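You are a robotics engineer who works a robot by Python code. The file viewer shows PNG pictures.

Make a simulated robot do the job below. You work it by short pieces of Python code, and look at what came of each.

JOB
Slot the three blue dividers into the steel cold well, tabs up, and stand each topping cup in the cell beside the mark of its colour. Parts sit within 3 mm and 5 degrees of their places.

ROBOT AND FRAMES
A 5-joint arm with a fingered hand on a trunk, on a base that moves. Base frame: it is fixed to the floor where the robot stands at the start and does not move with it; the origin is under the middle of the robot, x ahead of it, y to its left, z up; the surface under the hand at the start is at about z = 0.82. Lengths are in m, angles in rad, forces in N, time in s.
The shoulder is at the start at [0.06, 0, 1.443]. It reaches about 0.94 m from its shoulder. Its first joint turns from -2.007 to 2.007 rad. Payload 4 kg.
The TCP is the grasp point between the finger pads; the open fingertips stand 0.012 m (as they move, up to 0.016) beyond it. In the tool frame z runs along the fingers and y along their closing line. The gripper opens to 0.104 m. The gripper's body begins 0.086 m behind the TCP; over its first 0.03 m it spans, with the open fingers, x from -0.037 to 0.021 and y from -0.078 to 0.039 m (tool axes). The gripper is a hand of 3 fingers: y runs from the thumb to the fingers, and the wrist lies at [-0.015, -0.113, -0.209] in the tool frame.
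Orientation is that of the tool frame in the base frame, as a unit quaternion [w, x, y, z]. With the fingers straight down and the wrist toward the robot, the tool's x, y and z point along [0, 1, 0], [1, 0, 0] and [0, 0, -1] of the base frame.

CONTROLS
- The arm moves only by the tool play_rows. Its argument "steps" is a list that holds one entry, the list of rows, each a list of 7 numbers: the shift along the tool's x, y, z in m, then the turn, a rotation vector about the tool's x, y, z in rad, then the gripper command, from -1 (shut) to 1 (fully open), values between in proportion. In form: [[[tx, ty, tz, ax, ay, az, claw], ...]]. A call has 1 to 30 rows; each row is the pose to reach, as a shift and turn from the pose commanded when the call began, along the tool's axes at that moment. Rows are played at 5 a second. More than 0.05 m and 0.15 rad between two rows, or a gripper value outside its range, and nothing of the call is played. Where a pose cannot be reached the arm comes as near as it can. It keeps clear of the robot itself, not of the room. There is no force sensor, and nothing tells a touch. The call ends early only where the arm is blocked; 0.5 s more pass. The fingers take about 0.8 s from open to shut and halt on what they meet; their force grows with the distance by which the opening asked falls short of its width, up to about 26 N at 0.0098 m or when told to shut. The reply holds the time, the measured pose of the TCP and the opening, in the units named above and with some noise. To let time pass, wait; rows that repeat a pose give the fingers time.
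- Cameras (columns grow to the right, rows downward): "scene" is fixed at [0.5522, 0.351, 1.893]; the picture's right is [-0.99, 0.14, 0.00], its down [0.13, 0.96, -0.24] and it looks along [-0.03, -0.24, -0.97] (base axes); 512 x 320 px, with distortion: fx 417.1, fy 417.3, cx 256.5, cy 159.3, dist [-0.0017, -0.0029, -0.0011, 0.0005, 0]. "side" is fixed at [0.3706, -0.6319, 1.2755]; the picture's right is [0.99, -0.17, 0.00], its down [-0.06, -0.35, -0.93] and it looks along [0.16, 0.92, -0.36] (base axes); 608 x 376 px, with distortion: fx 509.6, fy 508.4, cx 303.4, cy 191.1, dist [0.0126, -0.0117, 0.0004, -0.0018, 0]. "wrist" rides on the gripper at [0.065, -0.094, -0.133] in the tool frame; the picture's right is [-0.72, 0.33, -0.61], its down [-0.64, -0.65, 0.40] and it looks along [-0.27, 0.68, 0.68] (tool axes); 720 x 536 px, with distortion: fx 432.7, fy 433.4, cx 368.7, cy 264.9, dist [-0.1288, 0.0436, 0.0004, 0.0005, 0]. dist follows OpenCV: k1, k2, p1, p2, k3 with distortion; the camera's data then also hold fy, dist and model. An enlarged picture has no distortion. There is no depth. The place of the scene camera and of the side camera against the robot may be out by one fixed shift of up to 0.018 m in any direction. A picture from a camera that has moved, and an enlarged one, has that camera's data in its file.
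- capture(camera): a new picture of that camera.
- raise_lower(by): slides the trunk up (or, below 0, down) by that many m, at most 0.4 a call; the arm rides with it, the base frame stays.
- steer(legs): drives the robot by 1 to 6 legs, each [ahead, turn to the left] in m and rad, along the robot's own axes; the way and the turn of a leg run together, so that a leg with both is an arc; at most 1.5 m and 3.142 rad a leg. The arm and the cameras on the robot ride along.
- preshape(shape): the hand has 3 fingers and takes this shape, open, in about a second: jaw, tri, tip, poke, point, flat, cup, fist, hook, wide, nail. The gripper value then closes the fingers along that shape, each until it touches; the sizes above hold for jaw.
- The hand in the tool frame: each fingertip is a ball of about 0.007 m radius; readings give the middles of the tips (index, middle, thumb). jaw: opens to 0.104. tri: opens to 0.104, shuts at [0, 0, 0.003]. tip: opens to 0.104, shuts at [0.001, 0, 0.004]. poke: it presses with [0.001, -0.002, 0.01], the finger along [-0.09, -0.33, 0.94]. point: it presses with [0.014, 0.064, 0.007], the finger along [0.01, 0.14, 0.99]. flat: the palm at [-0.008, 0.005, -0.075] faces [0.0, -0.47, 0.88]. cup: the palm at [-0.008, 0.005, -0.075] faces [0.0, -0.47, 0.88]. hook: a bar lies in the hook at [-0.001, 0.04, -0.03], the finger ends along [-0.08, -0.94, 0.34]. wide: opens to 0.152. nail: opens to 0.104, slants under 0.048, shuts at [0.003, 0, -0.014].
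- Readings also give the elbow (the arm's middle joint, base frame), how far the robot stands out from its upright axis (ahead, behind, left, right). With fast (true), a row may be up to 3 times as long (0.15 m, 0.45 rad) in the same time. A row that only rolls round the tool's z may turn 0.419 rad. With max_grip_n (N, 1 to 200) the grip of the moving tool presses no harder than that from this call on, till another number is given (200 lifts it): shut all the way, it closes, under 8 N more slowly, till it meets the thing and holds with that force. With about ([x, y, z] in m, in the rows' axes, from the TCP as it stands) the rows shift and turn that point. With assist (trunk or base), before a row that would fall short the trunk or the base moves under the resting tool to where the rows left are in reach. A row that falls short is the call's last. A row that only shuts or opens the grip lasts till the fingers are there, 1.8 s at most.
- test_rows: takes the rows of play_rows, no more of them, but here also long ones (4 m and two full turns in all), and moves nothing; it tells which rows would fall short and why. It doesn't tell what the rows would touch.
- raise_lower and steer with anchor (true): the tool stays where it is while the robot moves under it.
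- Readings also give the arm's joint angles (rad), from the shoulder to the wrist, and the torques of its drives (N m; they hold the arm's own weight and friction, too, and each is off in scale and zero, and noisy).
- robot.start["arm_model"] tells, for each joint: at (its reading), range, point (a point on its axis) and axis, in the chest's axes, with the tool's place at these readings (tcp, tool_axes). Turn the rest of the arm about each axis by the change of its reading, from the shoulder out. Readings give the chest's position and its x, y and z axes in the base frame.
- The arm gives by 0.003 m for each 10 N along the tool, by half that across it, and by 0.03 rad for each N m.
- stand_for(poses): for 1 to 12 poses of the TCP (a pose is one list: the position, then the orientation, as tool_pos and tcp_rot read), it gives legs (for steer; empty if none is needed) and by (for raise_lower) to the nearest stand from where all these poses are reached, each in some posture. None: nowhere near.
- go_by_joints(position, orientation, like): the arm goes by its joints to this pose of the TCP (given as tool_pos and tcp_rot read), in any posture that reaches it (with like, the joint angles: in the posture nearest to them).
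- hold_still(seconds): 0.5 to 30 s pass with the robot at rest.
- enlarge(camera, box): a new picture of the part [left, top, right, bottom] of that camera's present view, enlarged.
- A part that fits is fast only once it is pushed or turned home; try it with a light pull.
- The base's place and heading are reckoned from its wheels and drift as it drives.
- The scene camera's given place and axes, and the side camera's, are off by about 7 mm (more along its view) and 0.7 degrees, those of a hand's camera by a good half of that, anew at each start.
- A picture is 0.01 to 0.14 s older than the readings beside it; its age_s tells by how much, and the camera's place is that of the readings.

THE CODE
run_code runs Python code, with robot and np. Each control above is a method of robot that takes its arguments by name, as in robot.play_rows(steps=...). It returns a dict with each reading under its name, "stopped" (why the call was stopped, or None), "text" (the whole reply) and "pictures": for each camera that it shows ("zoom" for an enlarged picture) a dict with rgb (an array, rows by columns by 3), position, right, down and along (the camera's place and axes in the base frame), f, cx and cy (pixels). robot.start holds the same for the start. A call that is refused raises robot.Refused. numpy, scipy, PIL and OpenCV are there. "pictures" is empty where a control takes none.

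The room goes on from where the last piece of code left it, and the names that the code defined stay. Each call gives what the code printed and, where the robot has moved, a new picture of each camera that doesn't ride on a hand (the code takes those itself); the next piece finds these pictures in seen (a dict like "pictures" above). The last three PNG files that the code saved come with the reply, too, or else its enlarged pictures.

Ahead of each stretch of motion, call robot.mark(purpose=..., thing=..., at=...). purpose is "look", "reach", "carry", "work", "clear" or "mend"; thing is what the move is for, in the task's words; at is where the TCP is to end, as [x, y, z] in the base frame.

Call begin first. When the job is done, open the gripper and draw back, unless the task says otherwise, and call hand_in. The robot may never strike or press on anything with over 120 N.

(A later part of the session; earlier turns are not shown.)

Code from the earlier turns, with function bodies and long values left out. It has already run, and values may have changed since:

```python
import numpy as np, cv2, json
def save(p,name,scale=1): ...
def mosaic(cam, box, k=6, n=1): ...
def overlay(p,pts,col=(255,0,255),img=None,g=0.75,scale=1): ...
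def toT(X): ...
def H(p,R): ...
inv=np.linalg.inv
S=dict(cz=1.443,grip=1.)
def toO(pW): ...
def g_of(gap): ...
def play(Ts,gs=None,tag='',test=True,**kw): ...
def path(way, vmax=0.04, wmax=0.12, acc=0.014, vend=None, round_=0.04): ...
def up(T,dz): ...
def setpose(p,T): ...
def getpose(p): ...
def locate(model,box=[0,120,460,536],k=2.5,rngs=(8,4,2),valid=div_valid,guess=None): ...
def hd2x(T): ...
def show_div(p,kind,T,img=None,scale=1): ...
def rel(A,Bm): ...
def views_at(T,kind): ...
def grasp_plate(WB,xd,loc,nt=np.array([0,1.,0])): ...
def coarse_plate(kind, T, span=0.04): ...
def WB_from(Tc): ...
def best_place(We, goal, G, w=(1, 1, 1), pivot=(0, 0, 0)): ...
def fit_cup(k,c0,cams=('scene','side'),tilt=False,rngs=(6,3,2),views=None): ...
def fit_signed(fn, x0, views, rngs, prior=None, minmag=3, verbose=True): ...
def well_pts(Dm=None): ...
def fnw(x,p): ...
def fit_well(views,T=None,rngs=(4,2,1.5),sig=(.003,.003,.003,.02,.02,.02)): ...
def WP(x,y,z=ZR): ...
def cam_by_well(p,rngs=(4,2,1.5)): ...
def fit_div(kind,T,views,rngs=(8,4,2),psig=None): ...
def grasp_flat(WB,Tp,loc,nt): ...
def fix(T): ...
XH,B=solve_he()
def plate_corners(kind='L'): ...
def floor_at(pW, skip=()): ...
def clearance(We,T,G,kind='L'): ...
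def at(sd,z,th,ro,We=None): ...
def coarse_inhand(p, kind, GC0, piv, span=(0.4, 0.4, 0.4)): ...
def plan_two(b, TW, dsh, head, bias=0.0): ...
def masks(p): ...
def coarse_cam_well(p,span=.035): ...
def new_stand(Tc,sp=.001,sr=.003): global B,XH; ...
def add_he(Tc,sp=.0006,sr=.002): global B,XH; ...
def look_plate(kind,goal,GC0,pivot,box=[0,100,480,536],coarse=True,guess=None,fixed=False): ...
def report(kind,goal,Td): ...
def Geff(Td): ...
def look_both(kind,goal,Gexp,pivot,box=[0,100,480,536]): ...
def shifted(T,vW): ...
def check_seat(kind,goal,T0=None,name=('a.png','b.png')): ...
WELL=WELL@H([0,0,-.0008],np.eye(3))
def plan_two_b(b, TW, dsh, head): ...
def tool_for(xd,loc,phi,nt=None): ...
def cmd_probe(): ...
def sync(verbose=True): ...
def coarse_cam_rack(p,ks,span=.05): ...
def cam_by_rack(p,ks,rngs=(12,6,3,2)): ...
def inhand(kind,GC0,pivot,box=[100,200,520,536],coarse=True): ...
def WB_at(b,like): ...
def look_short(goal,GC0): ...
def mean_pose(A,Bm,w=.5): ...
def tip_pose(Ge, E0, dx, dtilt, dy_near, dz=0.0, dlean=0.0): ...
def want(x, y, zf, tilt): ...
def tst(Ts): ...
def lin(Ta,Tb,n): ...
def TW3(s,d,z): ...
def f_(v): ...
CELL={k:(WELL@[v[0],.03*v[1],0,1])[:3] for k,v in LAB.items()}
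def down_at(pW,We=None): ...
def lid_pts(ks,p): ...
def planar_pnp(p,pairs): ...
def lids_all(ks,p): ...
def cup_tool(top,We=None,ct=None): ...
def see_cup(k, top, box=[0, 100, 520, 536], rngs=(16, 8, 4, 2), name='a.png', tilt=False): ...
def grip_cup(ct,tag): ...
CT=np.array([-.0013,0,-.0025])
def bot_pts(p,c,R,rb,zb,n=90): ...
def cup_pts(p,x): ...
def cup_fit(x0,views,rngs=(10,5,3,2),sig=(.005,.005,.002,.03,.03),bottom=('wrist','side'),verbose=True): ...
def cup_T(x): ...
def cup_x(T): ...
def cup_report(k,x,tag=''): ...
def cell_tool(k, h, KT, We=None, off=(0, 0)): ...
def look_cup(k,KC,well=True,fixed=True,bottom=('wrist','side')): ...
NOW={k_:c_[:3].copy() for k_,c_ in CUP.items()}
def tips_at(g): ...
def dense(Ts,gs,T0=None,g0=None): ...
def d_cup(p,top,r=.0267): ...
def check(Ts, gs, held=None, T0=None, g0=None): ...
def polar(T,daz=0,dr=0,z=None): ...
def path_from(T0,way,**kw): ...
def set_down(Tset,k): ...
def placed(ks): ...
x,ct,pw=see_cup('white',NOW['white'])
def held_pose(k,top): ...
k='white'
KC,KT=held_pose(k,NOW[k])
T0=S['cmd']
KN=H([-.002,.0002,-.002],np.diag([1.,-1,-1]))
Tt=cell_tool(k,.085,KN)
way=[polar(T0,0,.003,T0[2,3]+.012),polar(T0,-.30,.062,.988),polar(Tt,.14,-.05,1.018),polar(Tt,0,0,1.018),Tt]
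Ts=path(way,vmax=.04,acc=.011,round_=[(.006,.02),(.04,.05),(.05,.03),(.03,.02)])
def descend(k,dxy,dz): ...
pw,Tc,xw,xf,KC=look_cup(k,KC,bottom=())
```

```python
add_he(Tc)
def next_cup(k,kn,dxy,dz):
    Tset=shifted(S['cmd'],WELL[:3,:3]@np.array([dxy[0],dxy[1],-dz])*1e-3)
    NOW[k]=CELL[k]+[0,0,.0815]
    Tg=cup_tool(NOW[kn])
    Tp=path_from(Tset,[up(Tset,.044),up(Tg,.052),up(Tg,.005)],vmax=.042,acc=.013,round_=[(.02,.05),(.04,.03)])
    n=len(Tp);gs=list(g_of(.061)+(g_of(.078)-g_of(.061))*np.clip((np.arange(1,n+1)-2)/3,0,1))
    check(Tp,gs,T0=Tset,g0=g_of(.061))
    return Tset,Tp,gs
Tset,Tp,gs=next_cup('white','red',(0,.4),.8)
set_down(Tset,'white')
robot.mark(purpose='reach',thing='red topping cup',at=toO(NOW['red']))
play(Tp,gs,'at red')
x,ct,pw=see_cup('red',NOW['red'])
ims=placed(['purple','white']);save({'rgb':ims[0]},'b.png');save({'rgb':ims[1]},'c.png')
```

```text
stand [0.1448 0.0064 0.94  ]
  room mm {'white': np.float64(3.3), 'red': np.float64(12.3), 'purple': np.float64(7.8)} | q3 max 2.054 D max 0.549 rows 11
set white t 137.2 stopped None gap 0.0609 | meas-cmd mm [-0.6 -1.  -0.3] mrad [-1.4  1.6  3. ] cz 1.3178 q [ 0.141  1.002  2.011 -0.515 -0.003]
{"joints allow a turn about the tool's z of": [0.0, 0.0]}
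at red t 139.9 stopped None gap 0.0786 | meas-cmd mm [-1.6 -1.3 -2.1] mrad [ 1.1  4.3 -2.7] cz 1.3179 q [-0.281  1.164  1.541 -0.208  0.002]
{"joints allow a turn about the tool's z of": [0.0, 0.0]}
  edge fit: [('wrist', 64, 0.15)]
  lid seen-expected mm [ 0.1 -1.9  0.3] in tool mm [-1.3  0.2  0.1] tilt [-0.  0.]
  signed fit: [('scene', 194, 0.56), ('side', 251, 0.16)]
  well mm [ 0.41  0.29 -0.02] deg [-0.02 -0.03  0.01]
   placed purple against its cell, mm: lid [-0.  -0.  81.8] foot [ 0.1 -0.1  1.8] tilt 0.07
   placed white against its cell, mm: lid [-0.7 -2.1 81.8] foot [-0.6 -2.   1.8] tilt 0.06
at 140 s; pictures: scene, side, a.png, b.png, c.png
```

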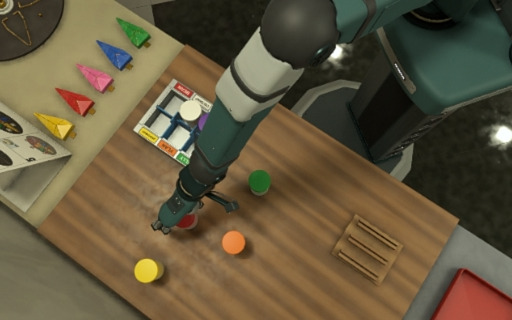

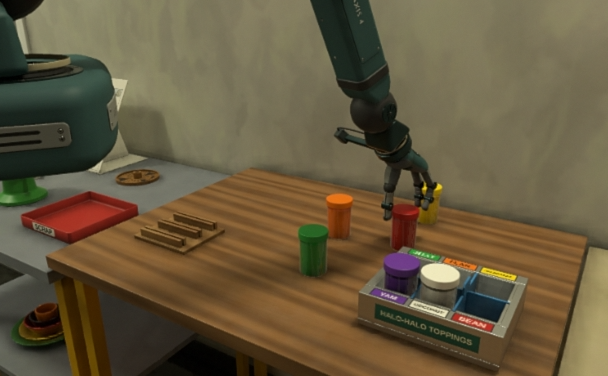

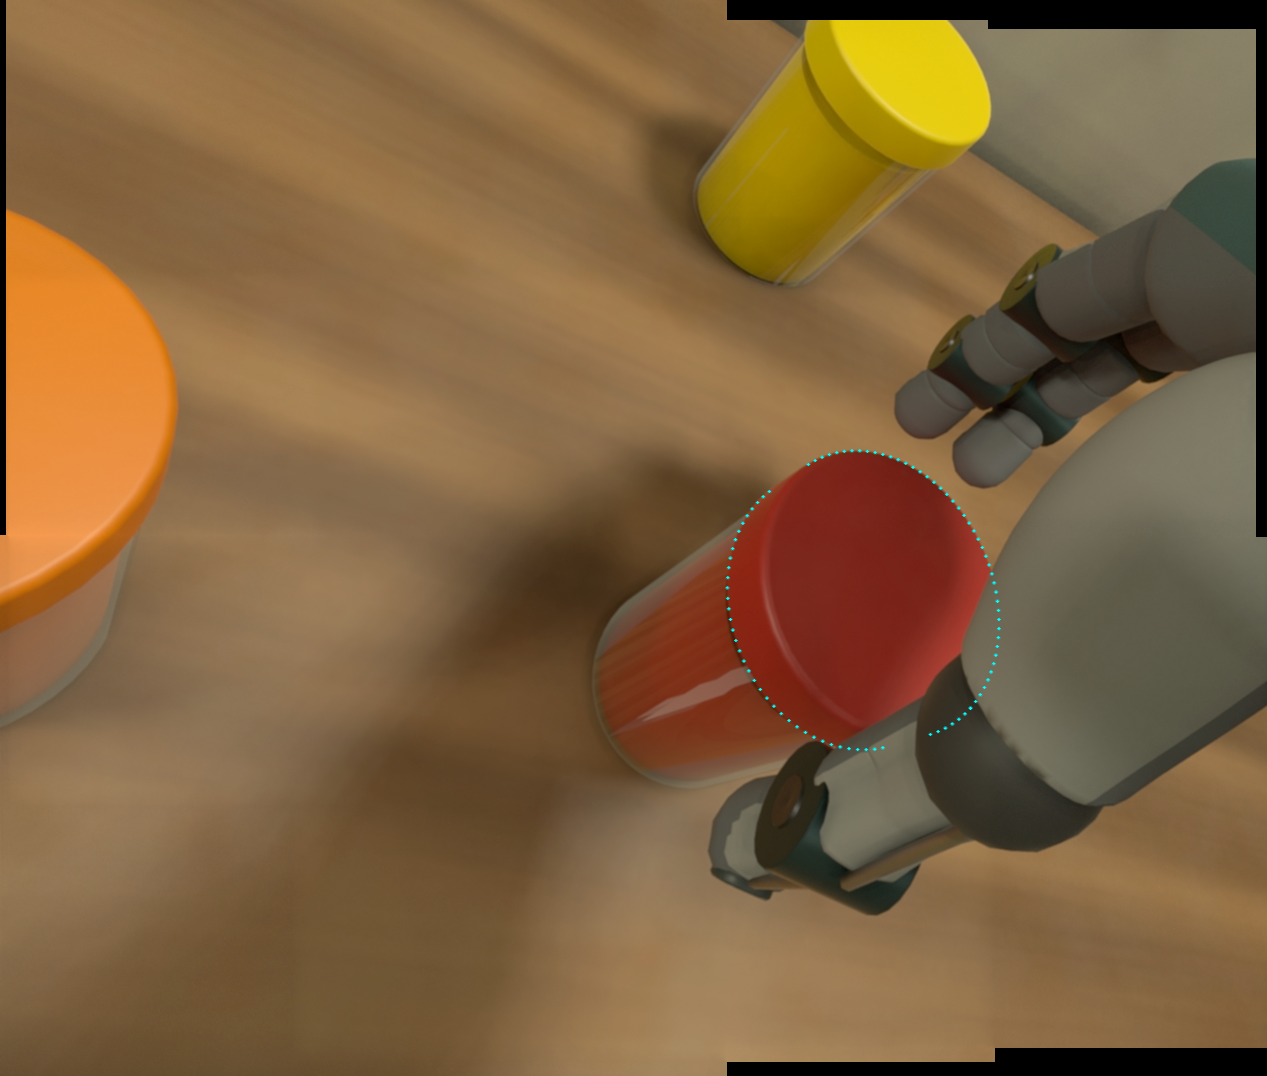

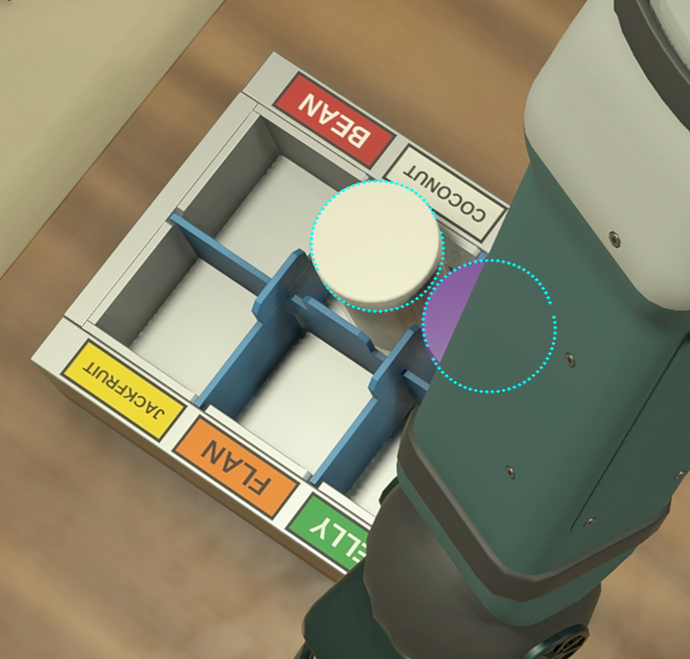

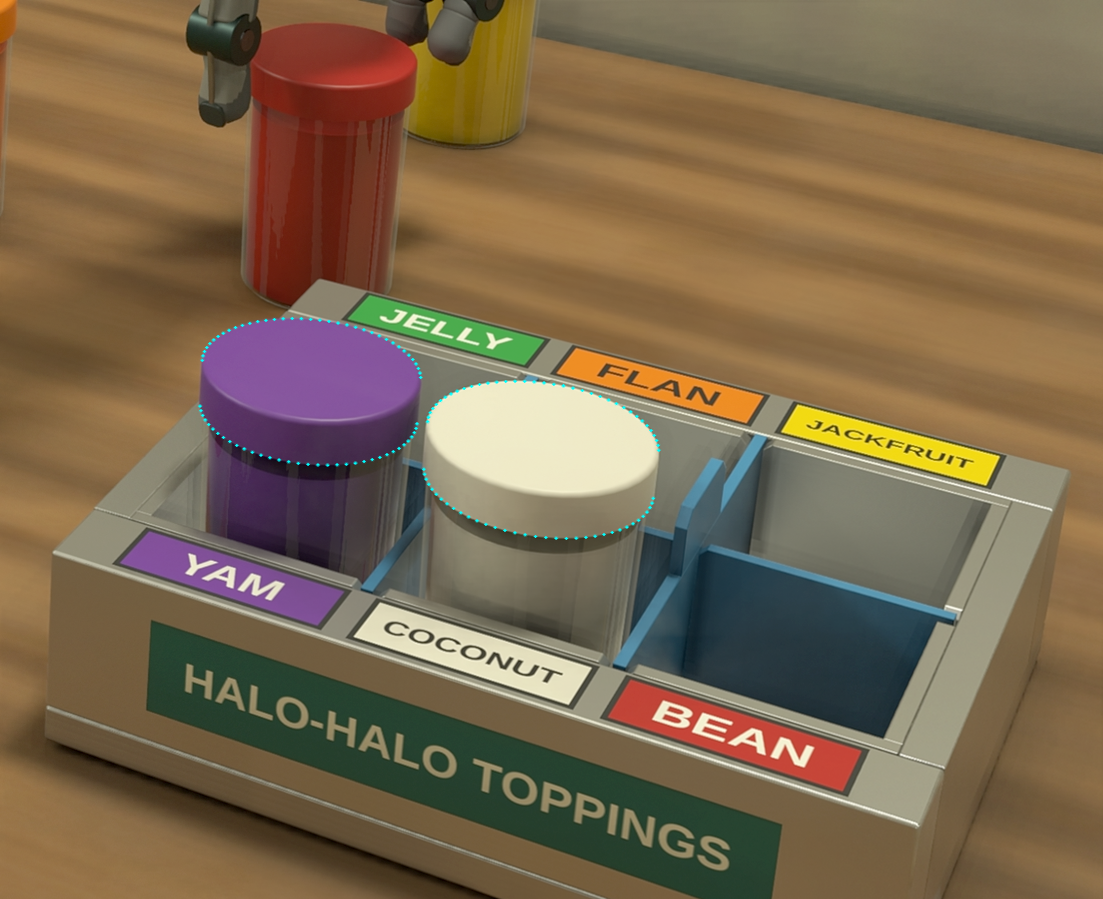

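```python
def carry(k,h=.085,zc=1.016):
    T0=S['cmd'];Tt=cell_tool(k,h,KN)
    T1=T0.copy();T1[2,3]=zc-.004;T2=Tt.copy();T2[2,3]=zc
    Ts=path([T1,T2,Tt],vmax=.04,acc=.011,round_=[(.055,.07),(.045,.02)])
    check(Ts,[S['grip']]*len(Ts),held=k)
    return Ts
k='red'
grip_cup(ct,'grip red')
KC,KT=held_pose(k,NOW[k])
Ts=carry(k)
assert abs(S['last']['finger_gap']-.0445)<.004
robot.mark(purpose='carry',thing='red topping cup',at=toO(CELL[k]+[0,0,.079]))
play(Ts,S['grip'],'red over cell')
pw,Tc,xw,xf,KC=look_cup(k,KC,bottom=())
def placed_wrist(ks,p):
    for k_ in ks:
        x,_=cup_fit(np.r_[NOW[k_],0,0],[p],rngs=(12,6,3,2),sig=(.004,.004,.001,.002,.002),bottom=(),verbose=True);cup_report(k_,x,'wrist, placed')
placed_wrist(['purple','white'],pw)
```

```text
grip red t 142.2 stopped None gap 0.0437 | meas-cmd mm [ 0.3 -1.4 -0.9] mrad [ 2.6  3.  -2.8] cz 1.3178 q [-0.281  1.169  1.539 -0.209  0.002]
{"joints allow a turn about the tool's z of": [0.0, 0.0]}
[[ 0.0055  0.0299  0.0041]
 [-0.0109  0.0302  0.0036]
 [-0.0001 -0.0295  0.0025]]
  edge fit: [('wrist', 67, 0.26)]
  in tool [-1.6  0.8 -0.8] [ 0.008 -0.005 -1.   ]
  room mm {'white': np.float64(9.0)} | q3 max 1.973 D max 0.547 rows 14
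red over cell t 145.5 stopped None gap 0.0436 | meas-cmd mm [-0.9  0.2 -0.2] mrad [ 1.1 -1.6 -2.4] cz 1.3178 q [ 0.22   0.815  1.97  -0.291  0.002]
{"joints allow a turn about the tool's z of": [0.0, 0.0]}
  signed fit: [('wrist', 182, 0.1)]
  seen-reckoned mm [ 0.5 -0.5  0.2] mrad [-0.4 -1.3 -0.4]
  edge fit: [('wrist', 40, 0.14)]
   wrist red against its cell, mm: lid [ -0.5  -1.4 163.8] foot [ 0.1 -1.7 83.8] tilt 0.49
   in tool [-1.9 -0.1 -0.7] [ 0.009  0.    -1.   ]
  edge fit: [('scene', 67, 0.31), ('side', 70, 0.3)]
   fixed red against its cell, mm: lid [ -0.5  -0.8 163.7] foot [-0.5 -1.2 83.7] tilt 0.27
  edge fit: [('wrist', 36, 0.25)]
   wrist, placed purple against its cell, mm: lid [-0.  -0.2 82.7] foot [ 0.1 -0.2  2.7] tilt 0.07
  edge fit: [('wrist', 72, 0.2)]
   wrist, placed white against its cell, mm: lid [-1.1 -2.2 83. ] foot [-1.  -2.2  3. ] tilt 0.07
at 145 s; pictures: scene, side, a.png, b.png
```

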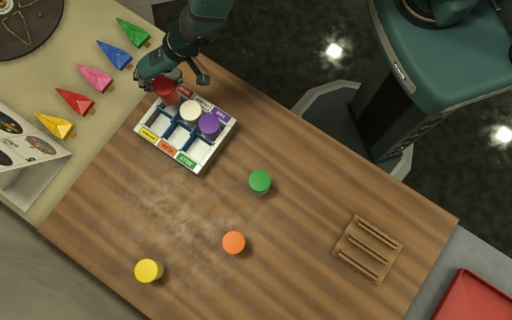

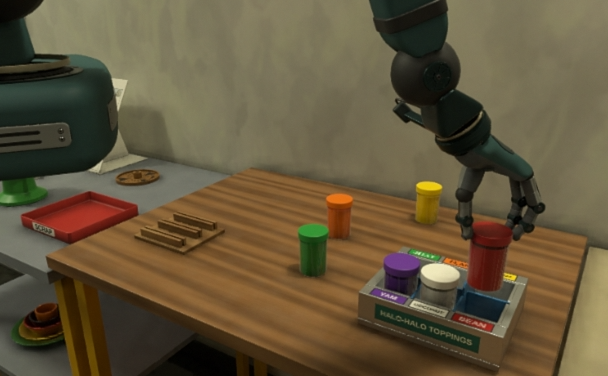

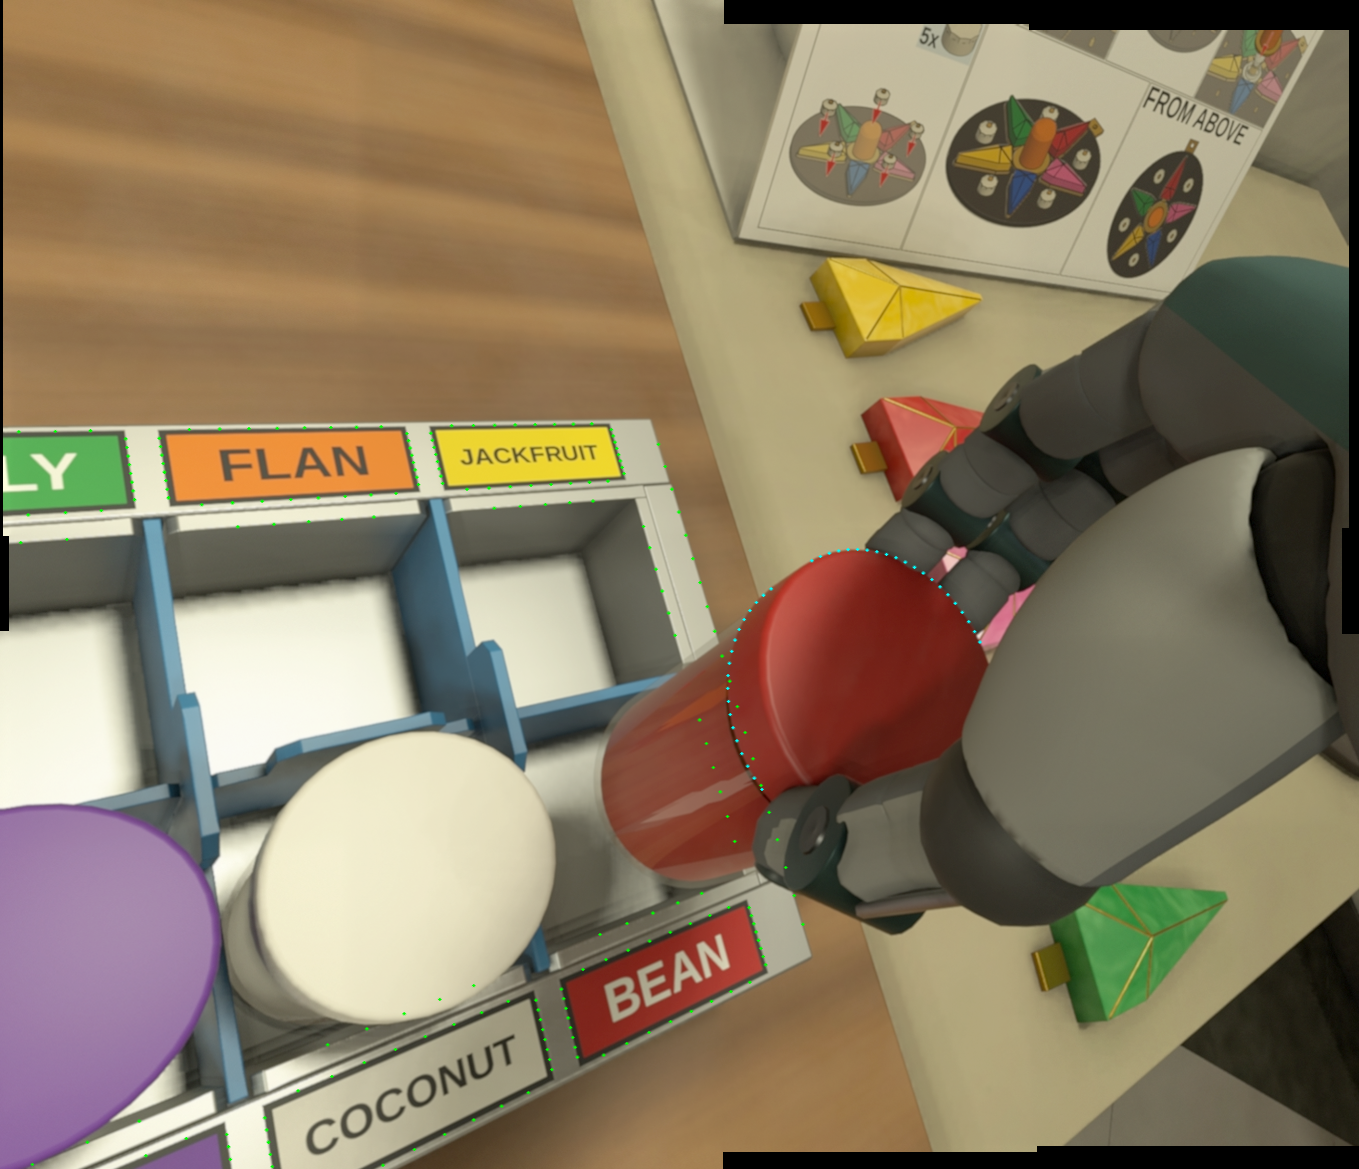

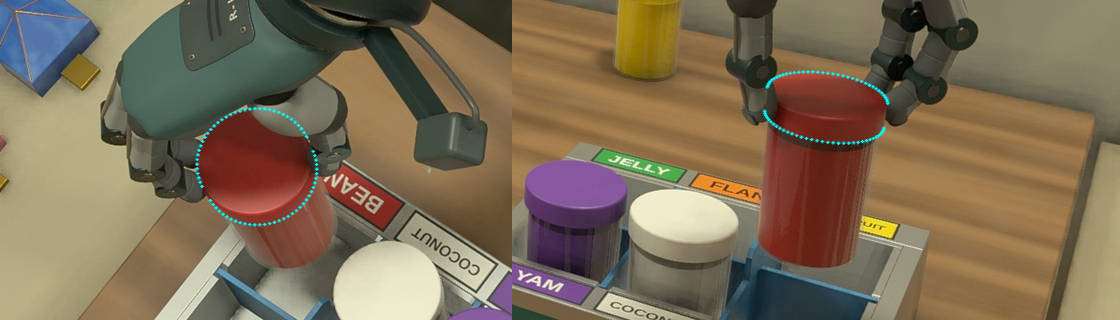

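```python
add_he(Tc)
descend(k,(.4,1.0),163.7-83.3)
pw,Tc,xw,xf,KC=look_cup(k,KC,bottom=())
```

```text
stand [0.1448 0.0063 0.9399]
red down t 146.9 stopped None gap 0.0436 | meas-cmd mm [-0.9 -1.3 -0.4] mrad [ 2.1 -3.3 -2.9] cz 1.3178 q [ 0.22   1.035  1.861 -0.4    0.002]
{"joints allow a turn about the tool's z of": [0.0, 0.0]}
  signed fit: [('wrist', 151, 0.07)]
  seen-reckoned mm [0.3 1.2 0.9] mrad [-2.8  0.2  0.7]
  edge fit: [('wrist', 39, 0.21)]
   wrist red against its cell, mm: lid [ 1.2  0.4 83.8] foot [ 1.7 -0.3  3.8] tilt 0.66
   in tool [-1.9 -0.  -0.6] [ 0.013  0.002 -1.   ]
  edge fit: [('scene', 62, 0.58), ('side', 66, 0.19)]
   fixed red against its cell, mm: lid [ 0.9  0.3 84.6] foot [ 1.2 -0.3  4.6] tilt 0.48
at 147 s; pictures: scene, side, a.png, b.png
```

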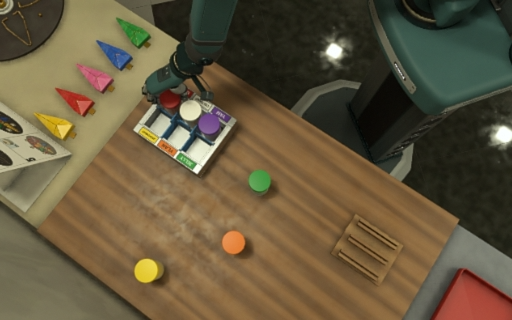

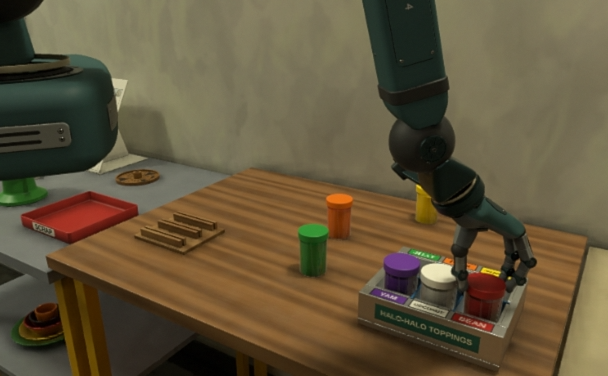

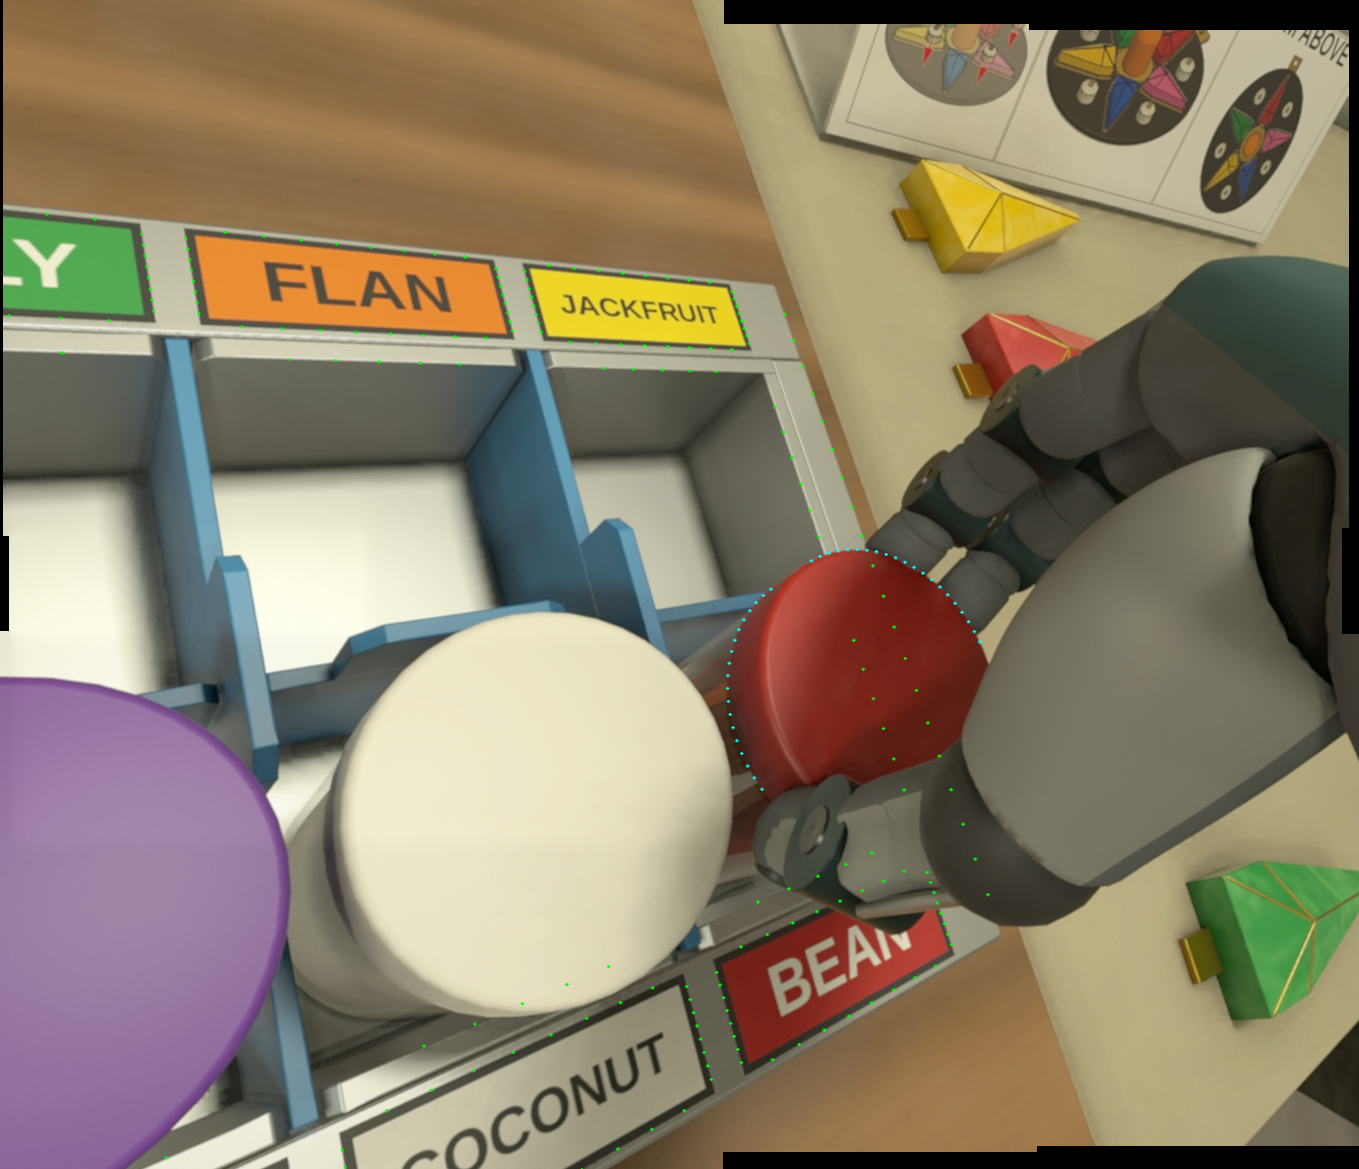

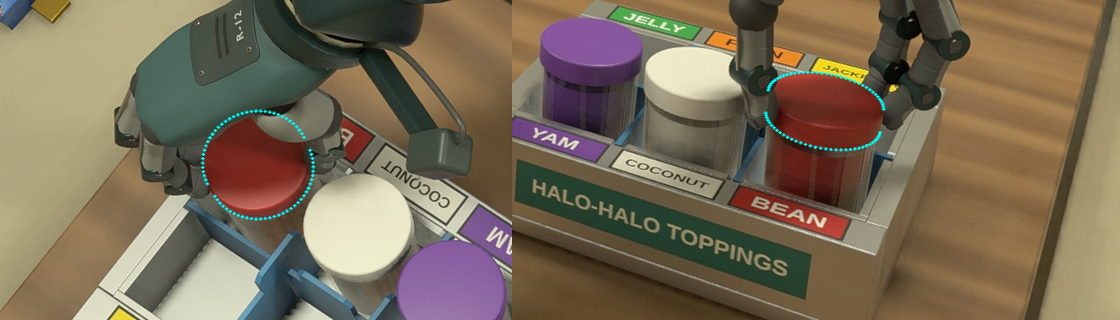

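```python
Tset,Tp,gs=next_cup('red','green',(-.7,0),2.8)
set_down(Tset,'red')
robot.mark(purpose='reach',thing='green topping cup',at=toO(NOW['green']))
play(Tp,gs,'at green')
x,ct,pw=see_cup('green',NOW['green'])
ims=placed(['purple','white','red']);save({'rgb':ims[0]},'b.png');save({'rgb':ims[1]},'c.png')
```

```text
room mm {'white': np.float64(3.4), 'green': np.float64(12.3), 'red': np.float64(3.6), 'purple': np.float64(30.3)} | q3 max 2.273 D max 0.47 rows 12
set red t 148.2 stopped None gap 0.0623 | meas-cmd mm [ 1.  -2.  -0.3] mrad [ 2.  -3.3 -3.7] cz 1.3178 q [ 0.22   1.044  1.857 -0.405  0.002]
{"joints allow a turn about the tool's z of": [0.0, 0.0]}
at green t 151.0 stopped None gap 0.0811 | meas-cmd mm [ 1.1 -2.4 -0.3] mrad [ 0.2 -2.8 -4. ] cz 1.3179 q [-0.361  1.     2.225 -0.733  0.   ]
{"joints allow a turn about the tool's z of": [0.0, 0.0]}
  edge fit: [('wrist', 66, 0.2)]
  lid seen-expected mm [ 2.  -0.4 -0.1] in tool mm [-0.8 -0.   2.3] tilt [-0. -0.]
  signed fit: [('scene', 265, 0.47), ('side', 255, 0.21)]
  well mm [0.44 0.3  0.  ] deg [-0.02 -0.03  0.01]
   placed purple against its cell, mm: lid [-0.   0.1 81.7] foot [0.1 0.  1.7] tilt 0.09
   placed white against its cell, mm: lid [-0.7 -2.1 81.9] foot [-0.6 -2.1  1.9] tilt 0.06
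   placed red against its cell, mm: lid [ 1.1  0.1 81.8] foot [1.3 0.1 1.8] tilt 0.15
at 151 s; pictures: scene, side, a.png, b.png, c.png
```

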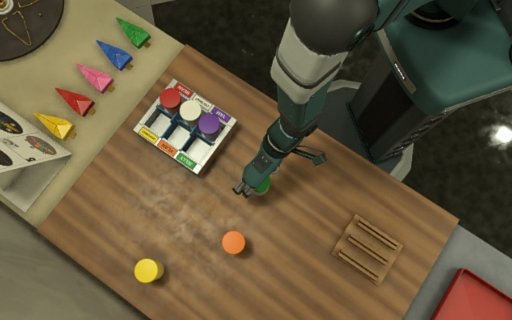

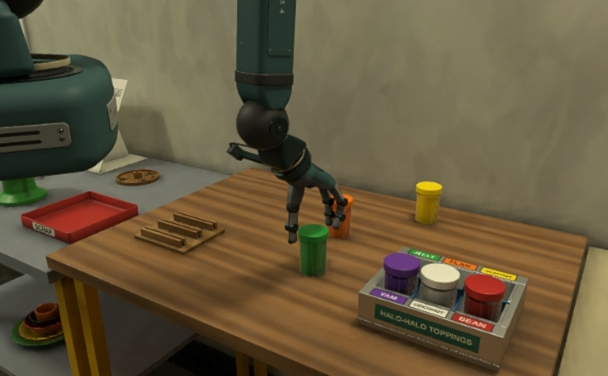

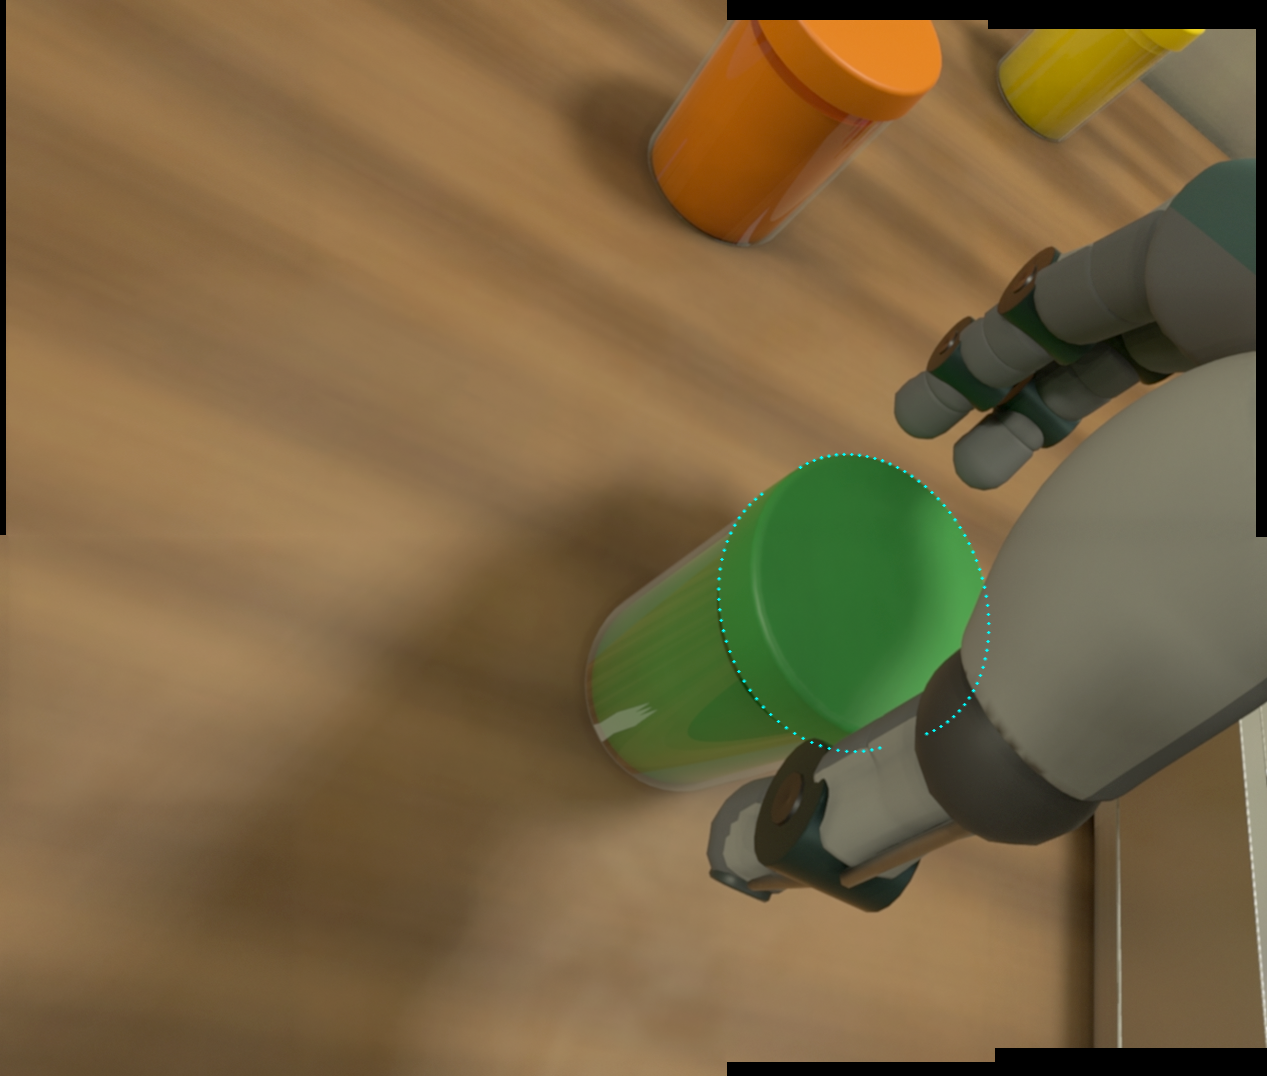

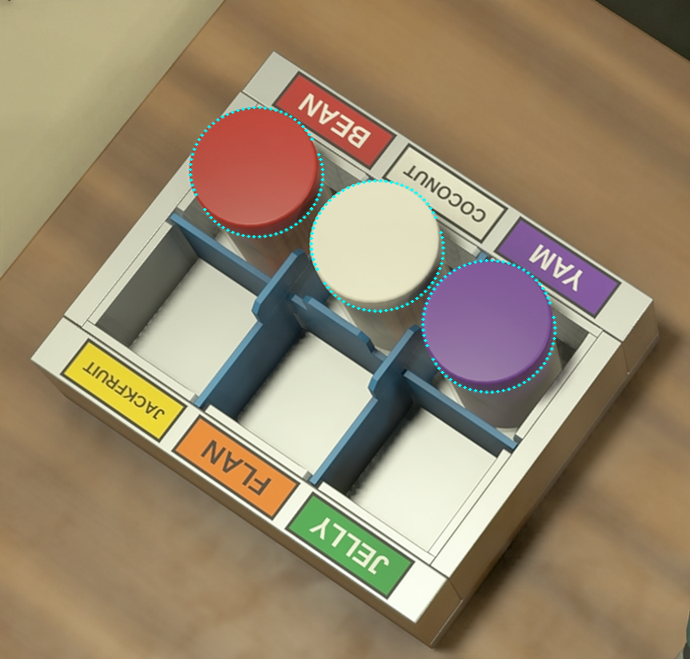

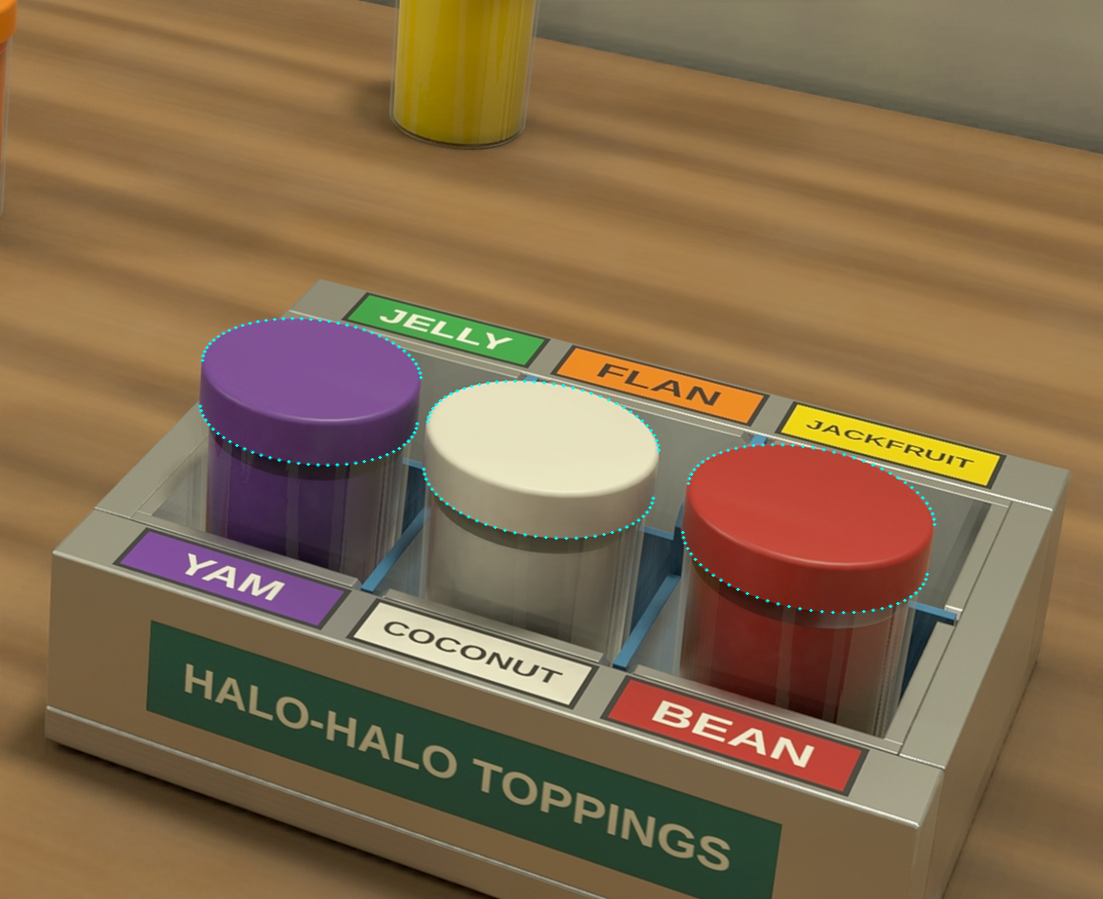

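```python
k='green'
grip_cup(ct,'grip green')
KC,KT=held_pose(k,NOW[k])
Ts=carry(k,h=.085,zc=1.012)
assert abs(S['last']['finger_gap']-.0445)<.004
robot.mark(purpose='carry',thing='green topping cup',at=toO(CELL[k]+[0,0,.079]))
play(Ts,S['grip'],'green over cell')
pw,Tc,xw,xf,KC=look_cup(k,KC,bottom=())
A_=Tc@inv(XH);print('thumb room to purple lid',(np.linalg.norm((A_@np.r_[S['tips'][2],1])[:2]-NOW['purple'][:2])-.0267-.007).round(4))
```

```text
grip green t 153.2 stopped None gap 0.0422 | meas-cmd mm [ 0.2 -1.  -0.3] mrad [ 3.1 -2.5 -4.4] cz 1.3179 q [-3.630e-01  1.014e+00  2.215e+00 -7.370e-01  2.000e-03]
{"joints allow a turn about the tool's z of": [0.0, 0.0]}
[[ 0.006   0.0299  0.0039]
 [-0.0106  0.0299  0.0051]
 [ 0.0004 -0.0303  0.0025]]
  edge fit: [('wrist', 67, 0.22)]
  in tool [-2.1 -0.1 -1.8] [ 0.008 -0.001 -1.   ]
  room mm {'white': np.float64(34.6), 'purple': np.float64(8.9)} | q3 max 2.335 D max 0.416 rows 11
green over cell t 155.9 stopped None gap 0.0445 | meas-cmd mm [ 1.1 -2.3 -2.2] mrad [-3.1 -2.7  1.5] cz 1.3178 q [-0.024  0.778  2.08  -0.367 -0.003]
{"joints allow a turn about the tool's z of": [0.0, 0.0]}
  signed fit: [('wrist', 80, 0.2)]
  seen-reckoned mm [-2.1 -0.4  1. ] mrad [0.7 5.2 1.7]
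  edge fit: [('wrist', 39, 0.14)]
   wrist green against its cell, mm: lid [ -0.3  -1.8 163.5] foot [-1.2 -2.  83.5] tilt 0.69
   in tool [-1.9 -0.9 -1.7] [-0.007  0.01  -1.   ]
  edge fit: [('scene', 45, 0.31), ('side', 65, 0.13)]
   fixed green against its cell, mm: lid [ -0.8  -0.9 163. ] foot [-2.3 -0.8 83. ] tilt 1.06
thumb room to purple lid 0.0049
at 156 s; pictures: scene, side, a.png, b.png
```

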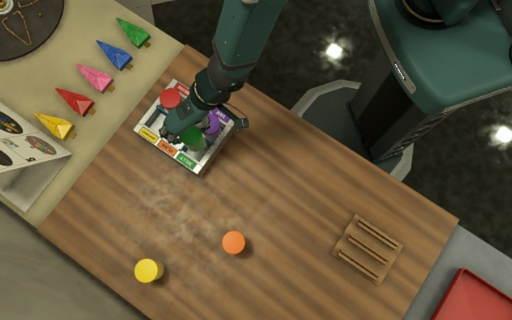

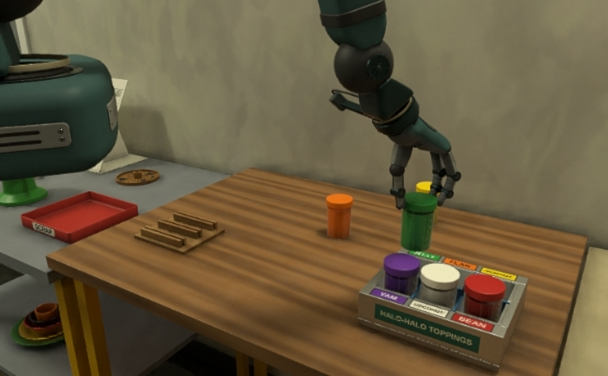

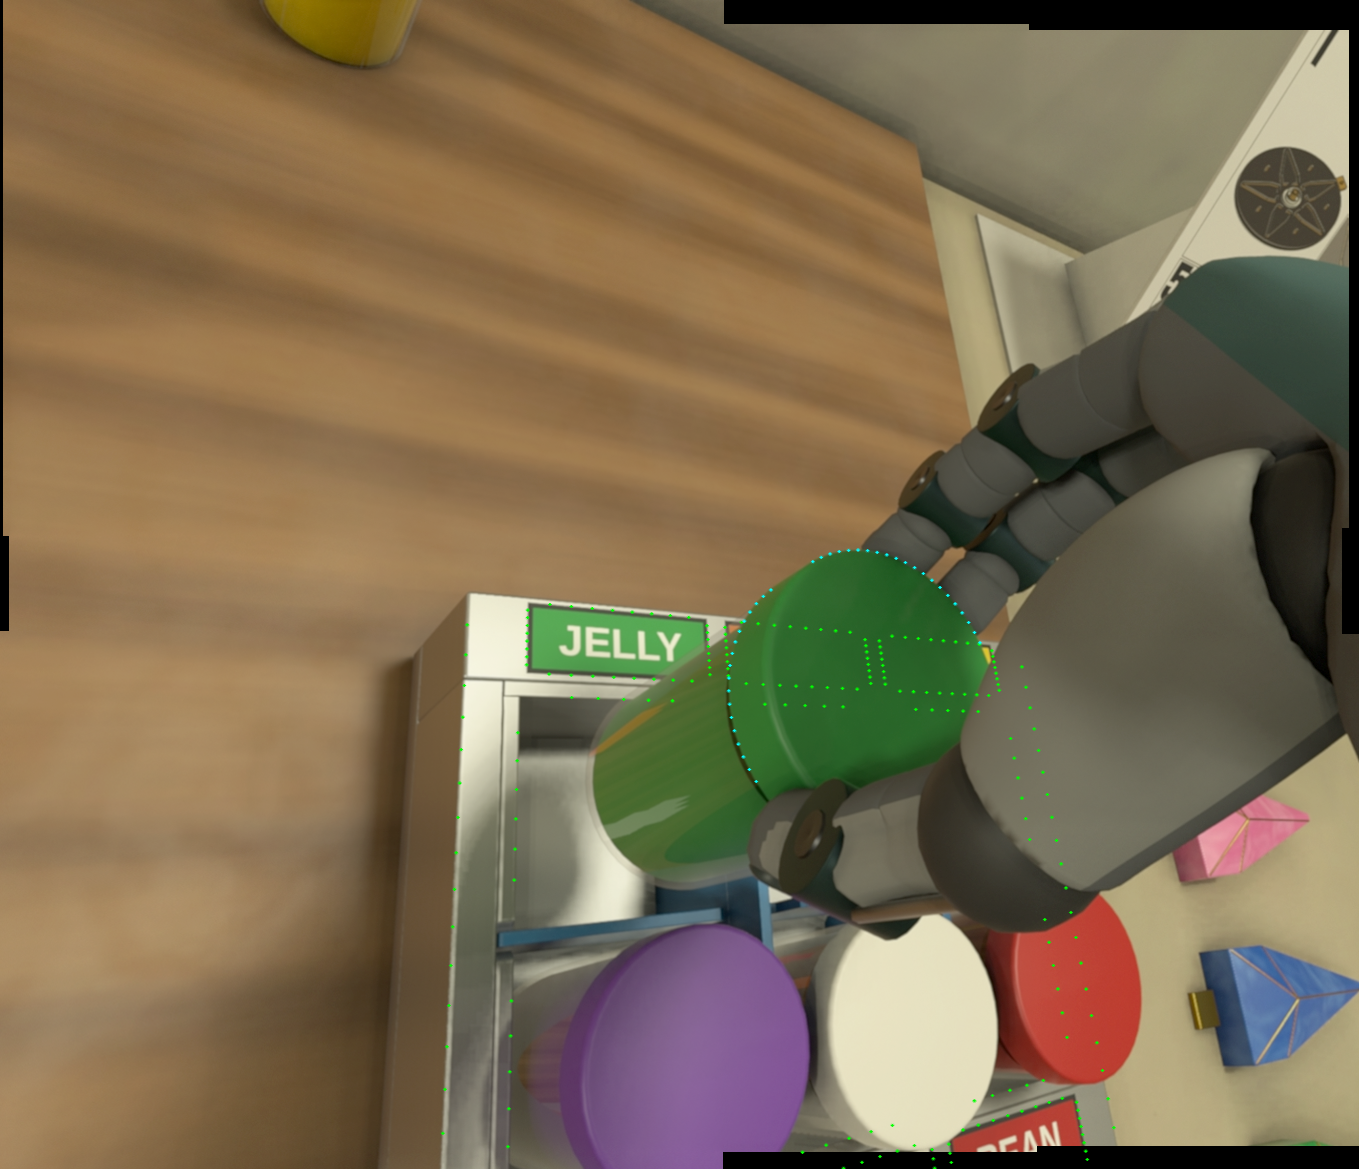

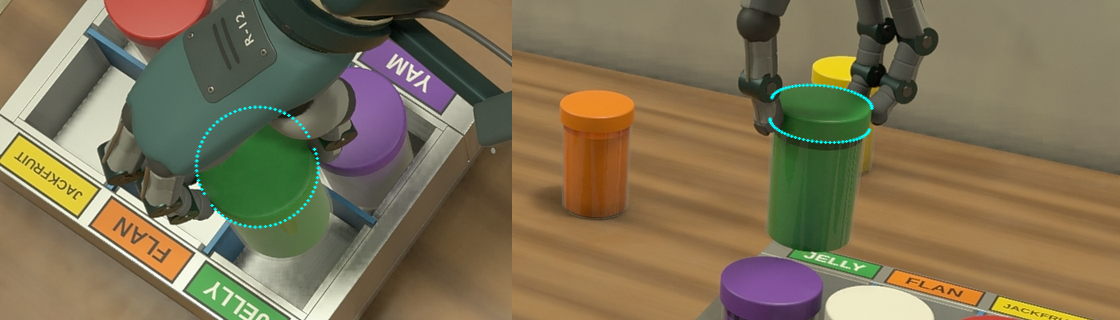

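```python
descend(k,(.5,1.0),163.1-83.5)
pw,Tc,xw,xf,KC=look_cup(k,KC,bottom=())
placed_wrist(['purple','white'],pw)
```

```text
green down t 157.4 stopped None gap 0.0445 | meas-cmd mm [ 1.1 -2.7 -0.4] mrad [-1.7 -1.3  1.6] cz 1.3178 q [-0.024  1.007  1.972 -0.485 -0.003]
{"joints allow a turn about the tool's z of": [0.0, 0.0]}
  signed fit: [('wrist', 67, 0.12)]
  seen-reckoned mm [-2.1 -0.3 -0.2] mrad [-0.4  4.4  2.6]
  edge fit: [('wrist', 39, 0.17)]
   wrist green against its cell, mm: lid [ 0.6 -0.9 84.6] foot [-0.7 -1.3  4.6] tilt 0.95
   in tool [-1.9 -1.  -1.8] [-0.009  0.012 -1.   ]
  edge fit: [('scene', 42, 0.11), ('side', 66, 0.31)]
   fixed green against its cell, mm: lid [ 0.9 -0.3 84.2] foot [-0.7 -0.9  4.2] tilt 1.18
  edge fit: [('wrist', 19, 0.1)]
   wrist, placed purple against its cell, mm: lid [ 0.2 -0.3 82.3] foot [ 0.3 -0.3  2.3] tilt 0.07
  edge fit: [('wrist', 18, 0.14)]
   wrist, placed white against its cell, mm: lid [-0.6 -2.3 82.3] foot [-0.5 -2.3  2.3] tilt 0.08
at 157 s; pictures: scene, side, a.png, b.png
```

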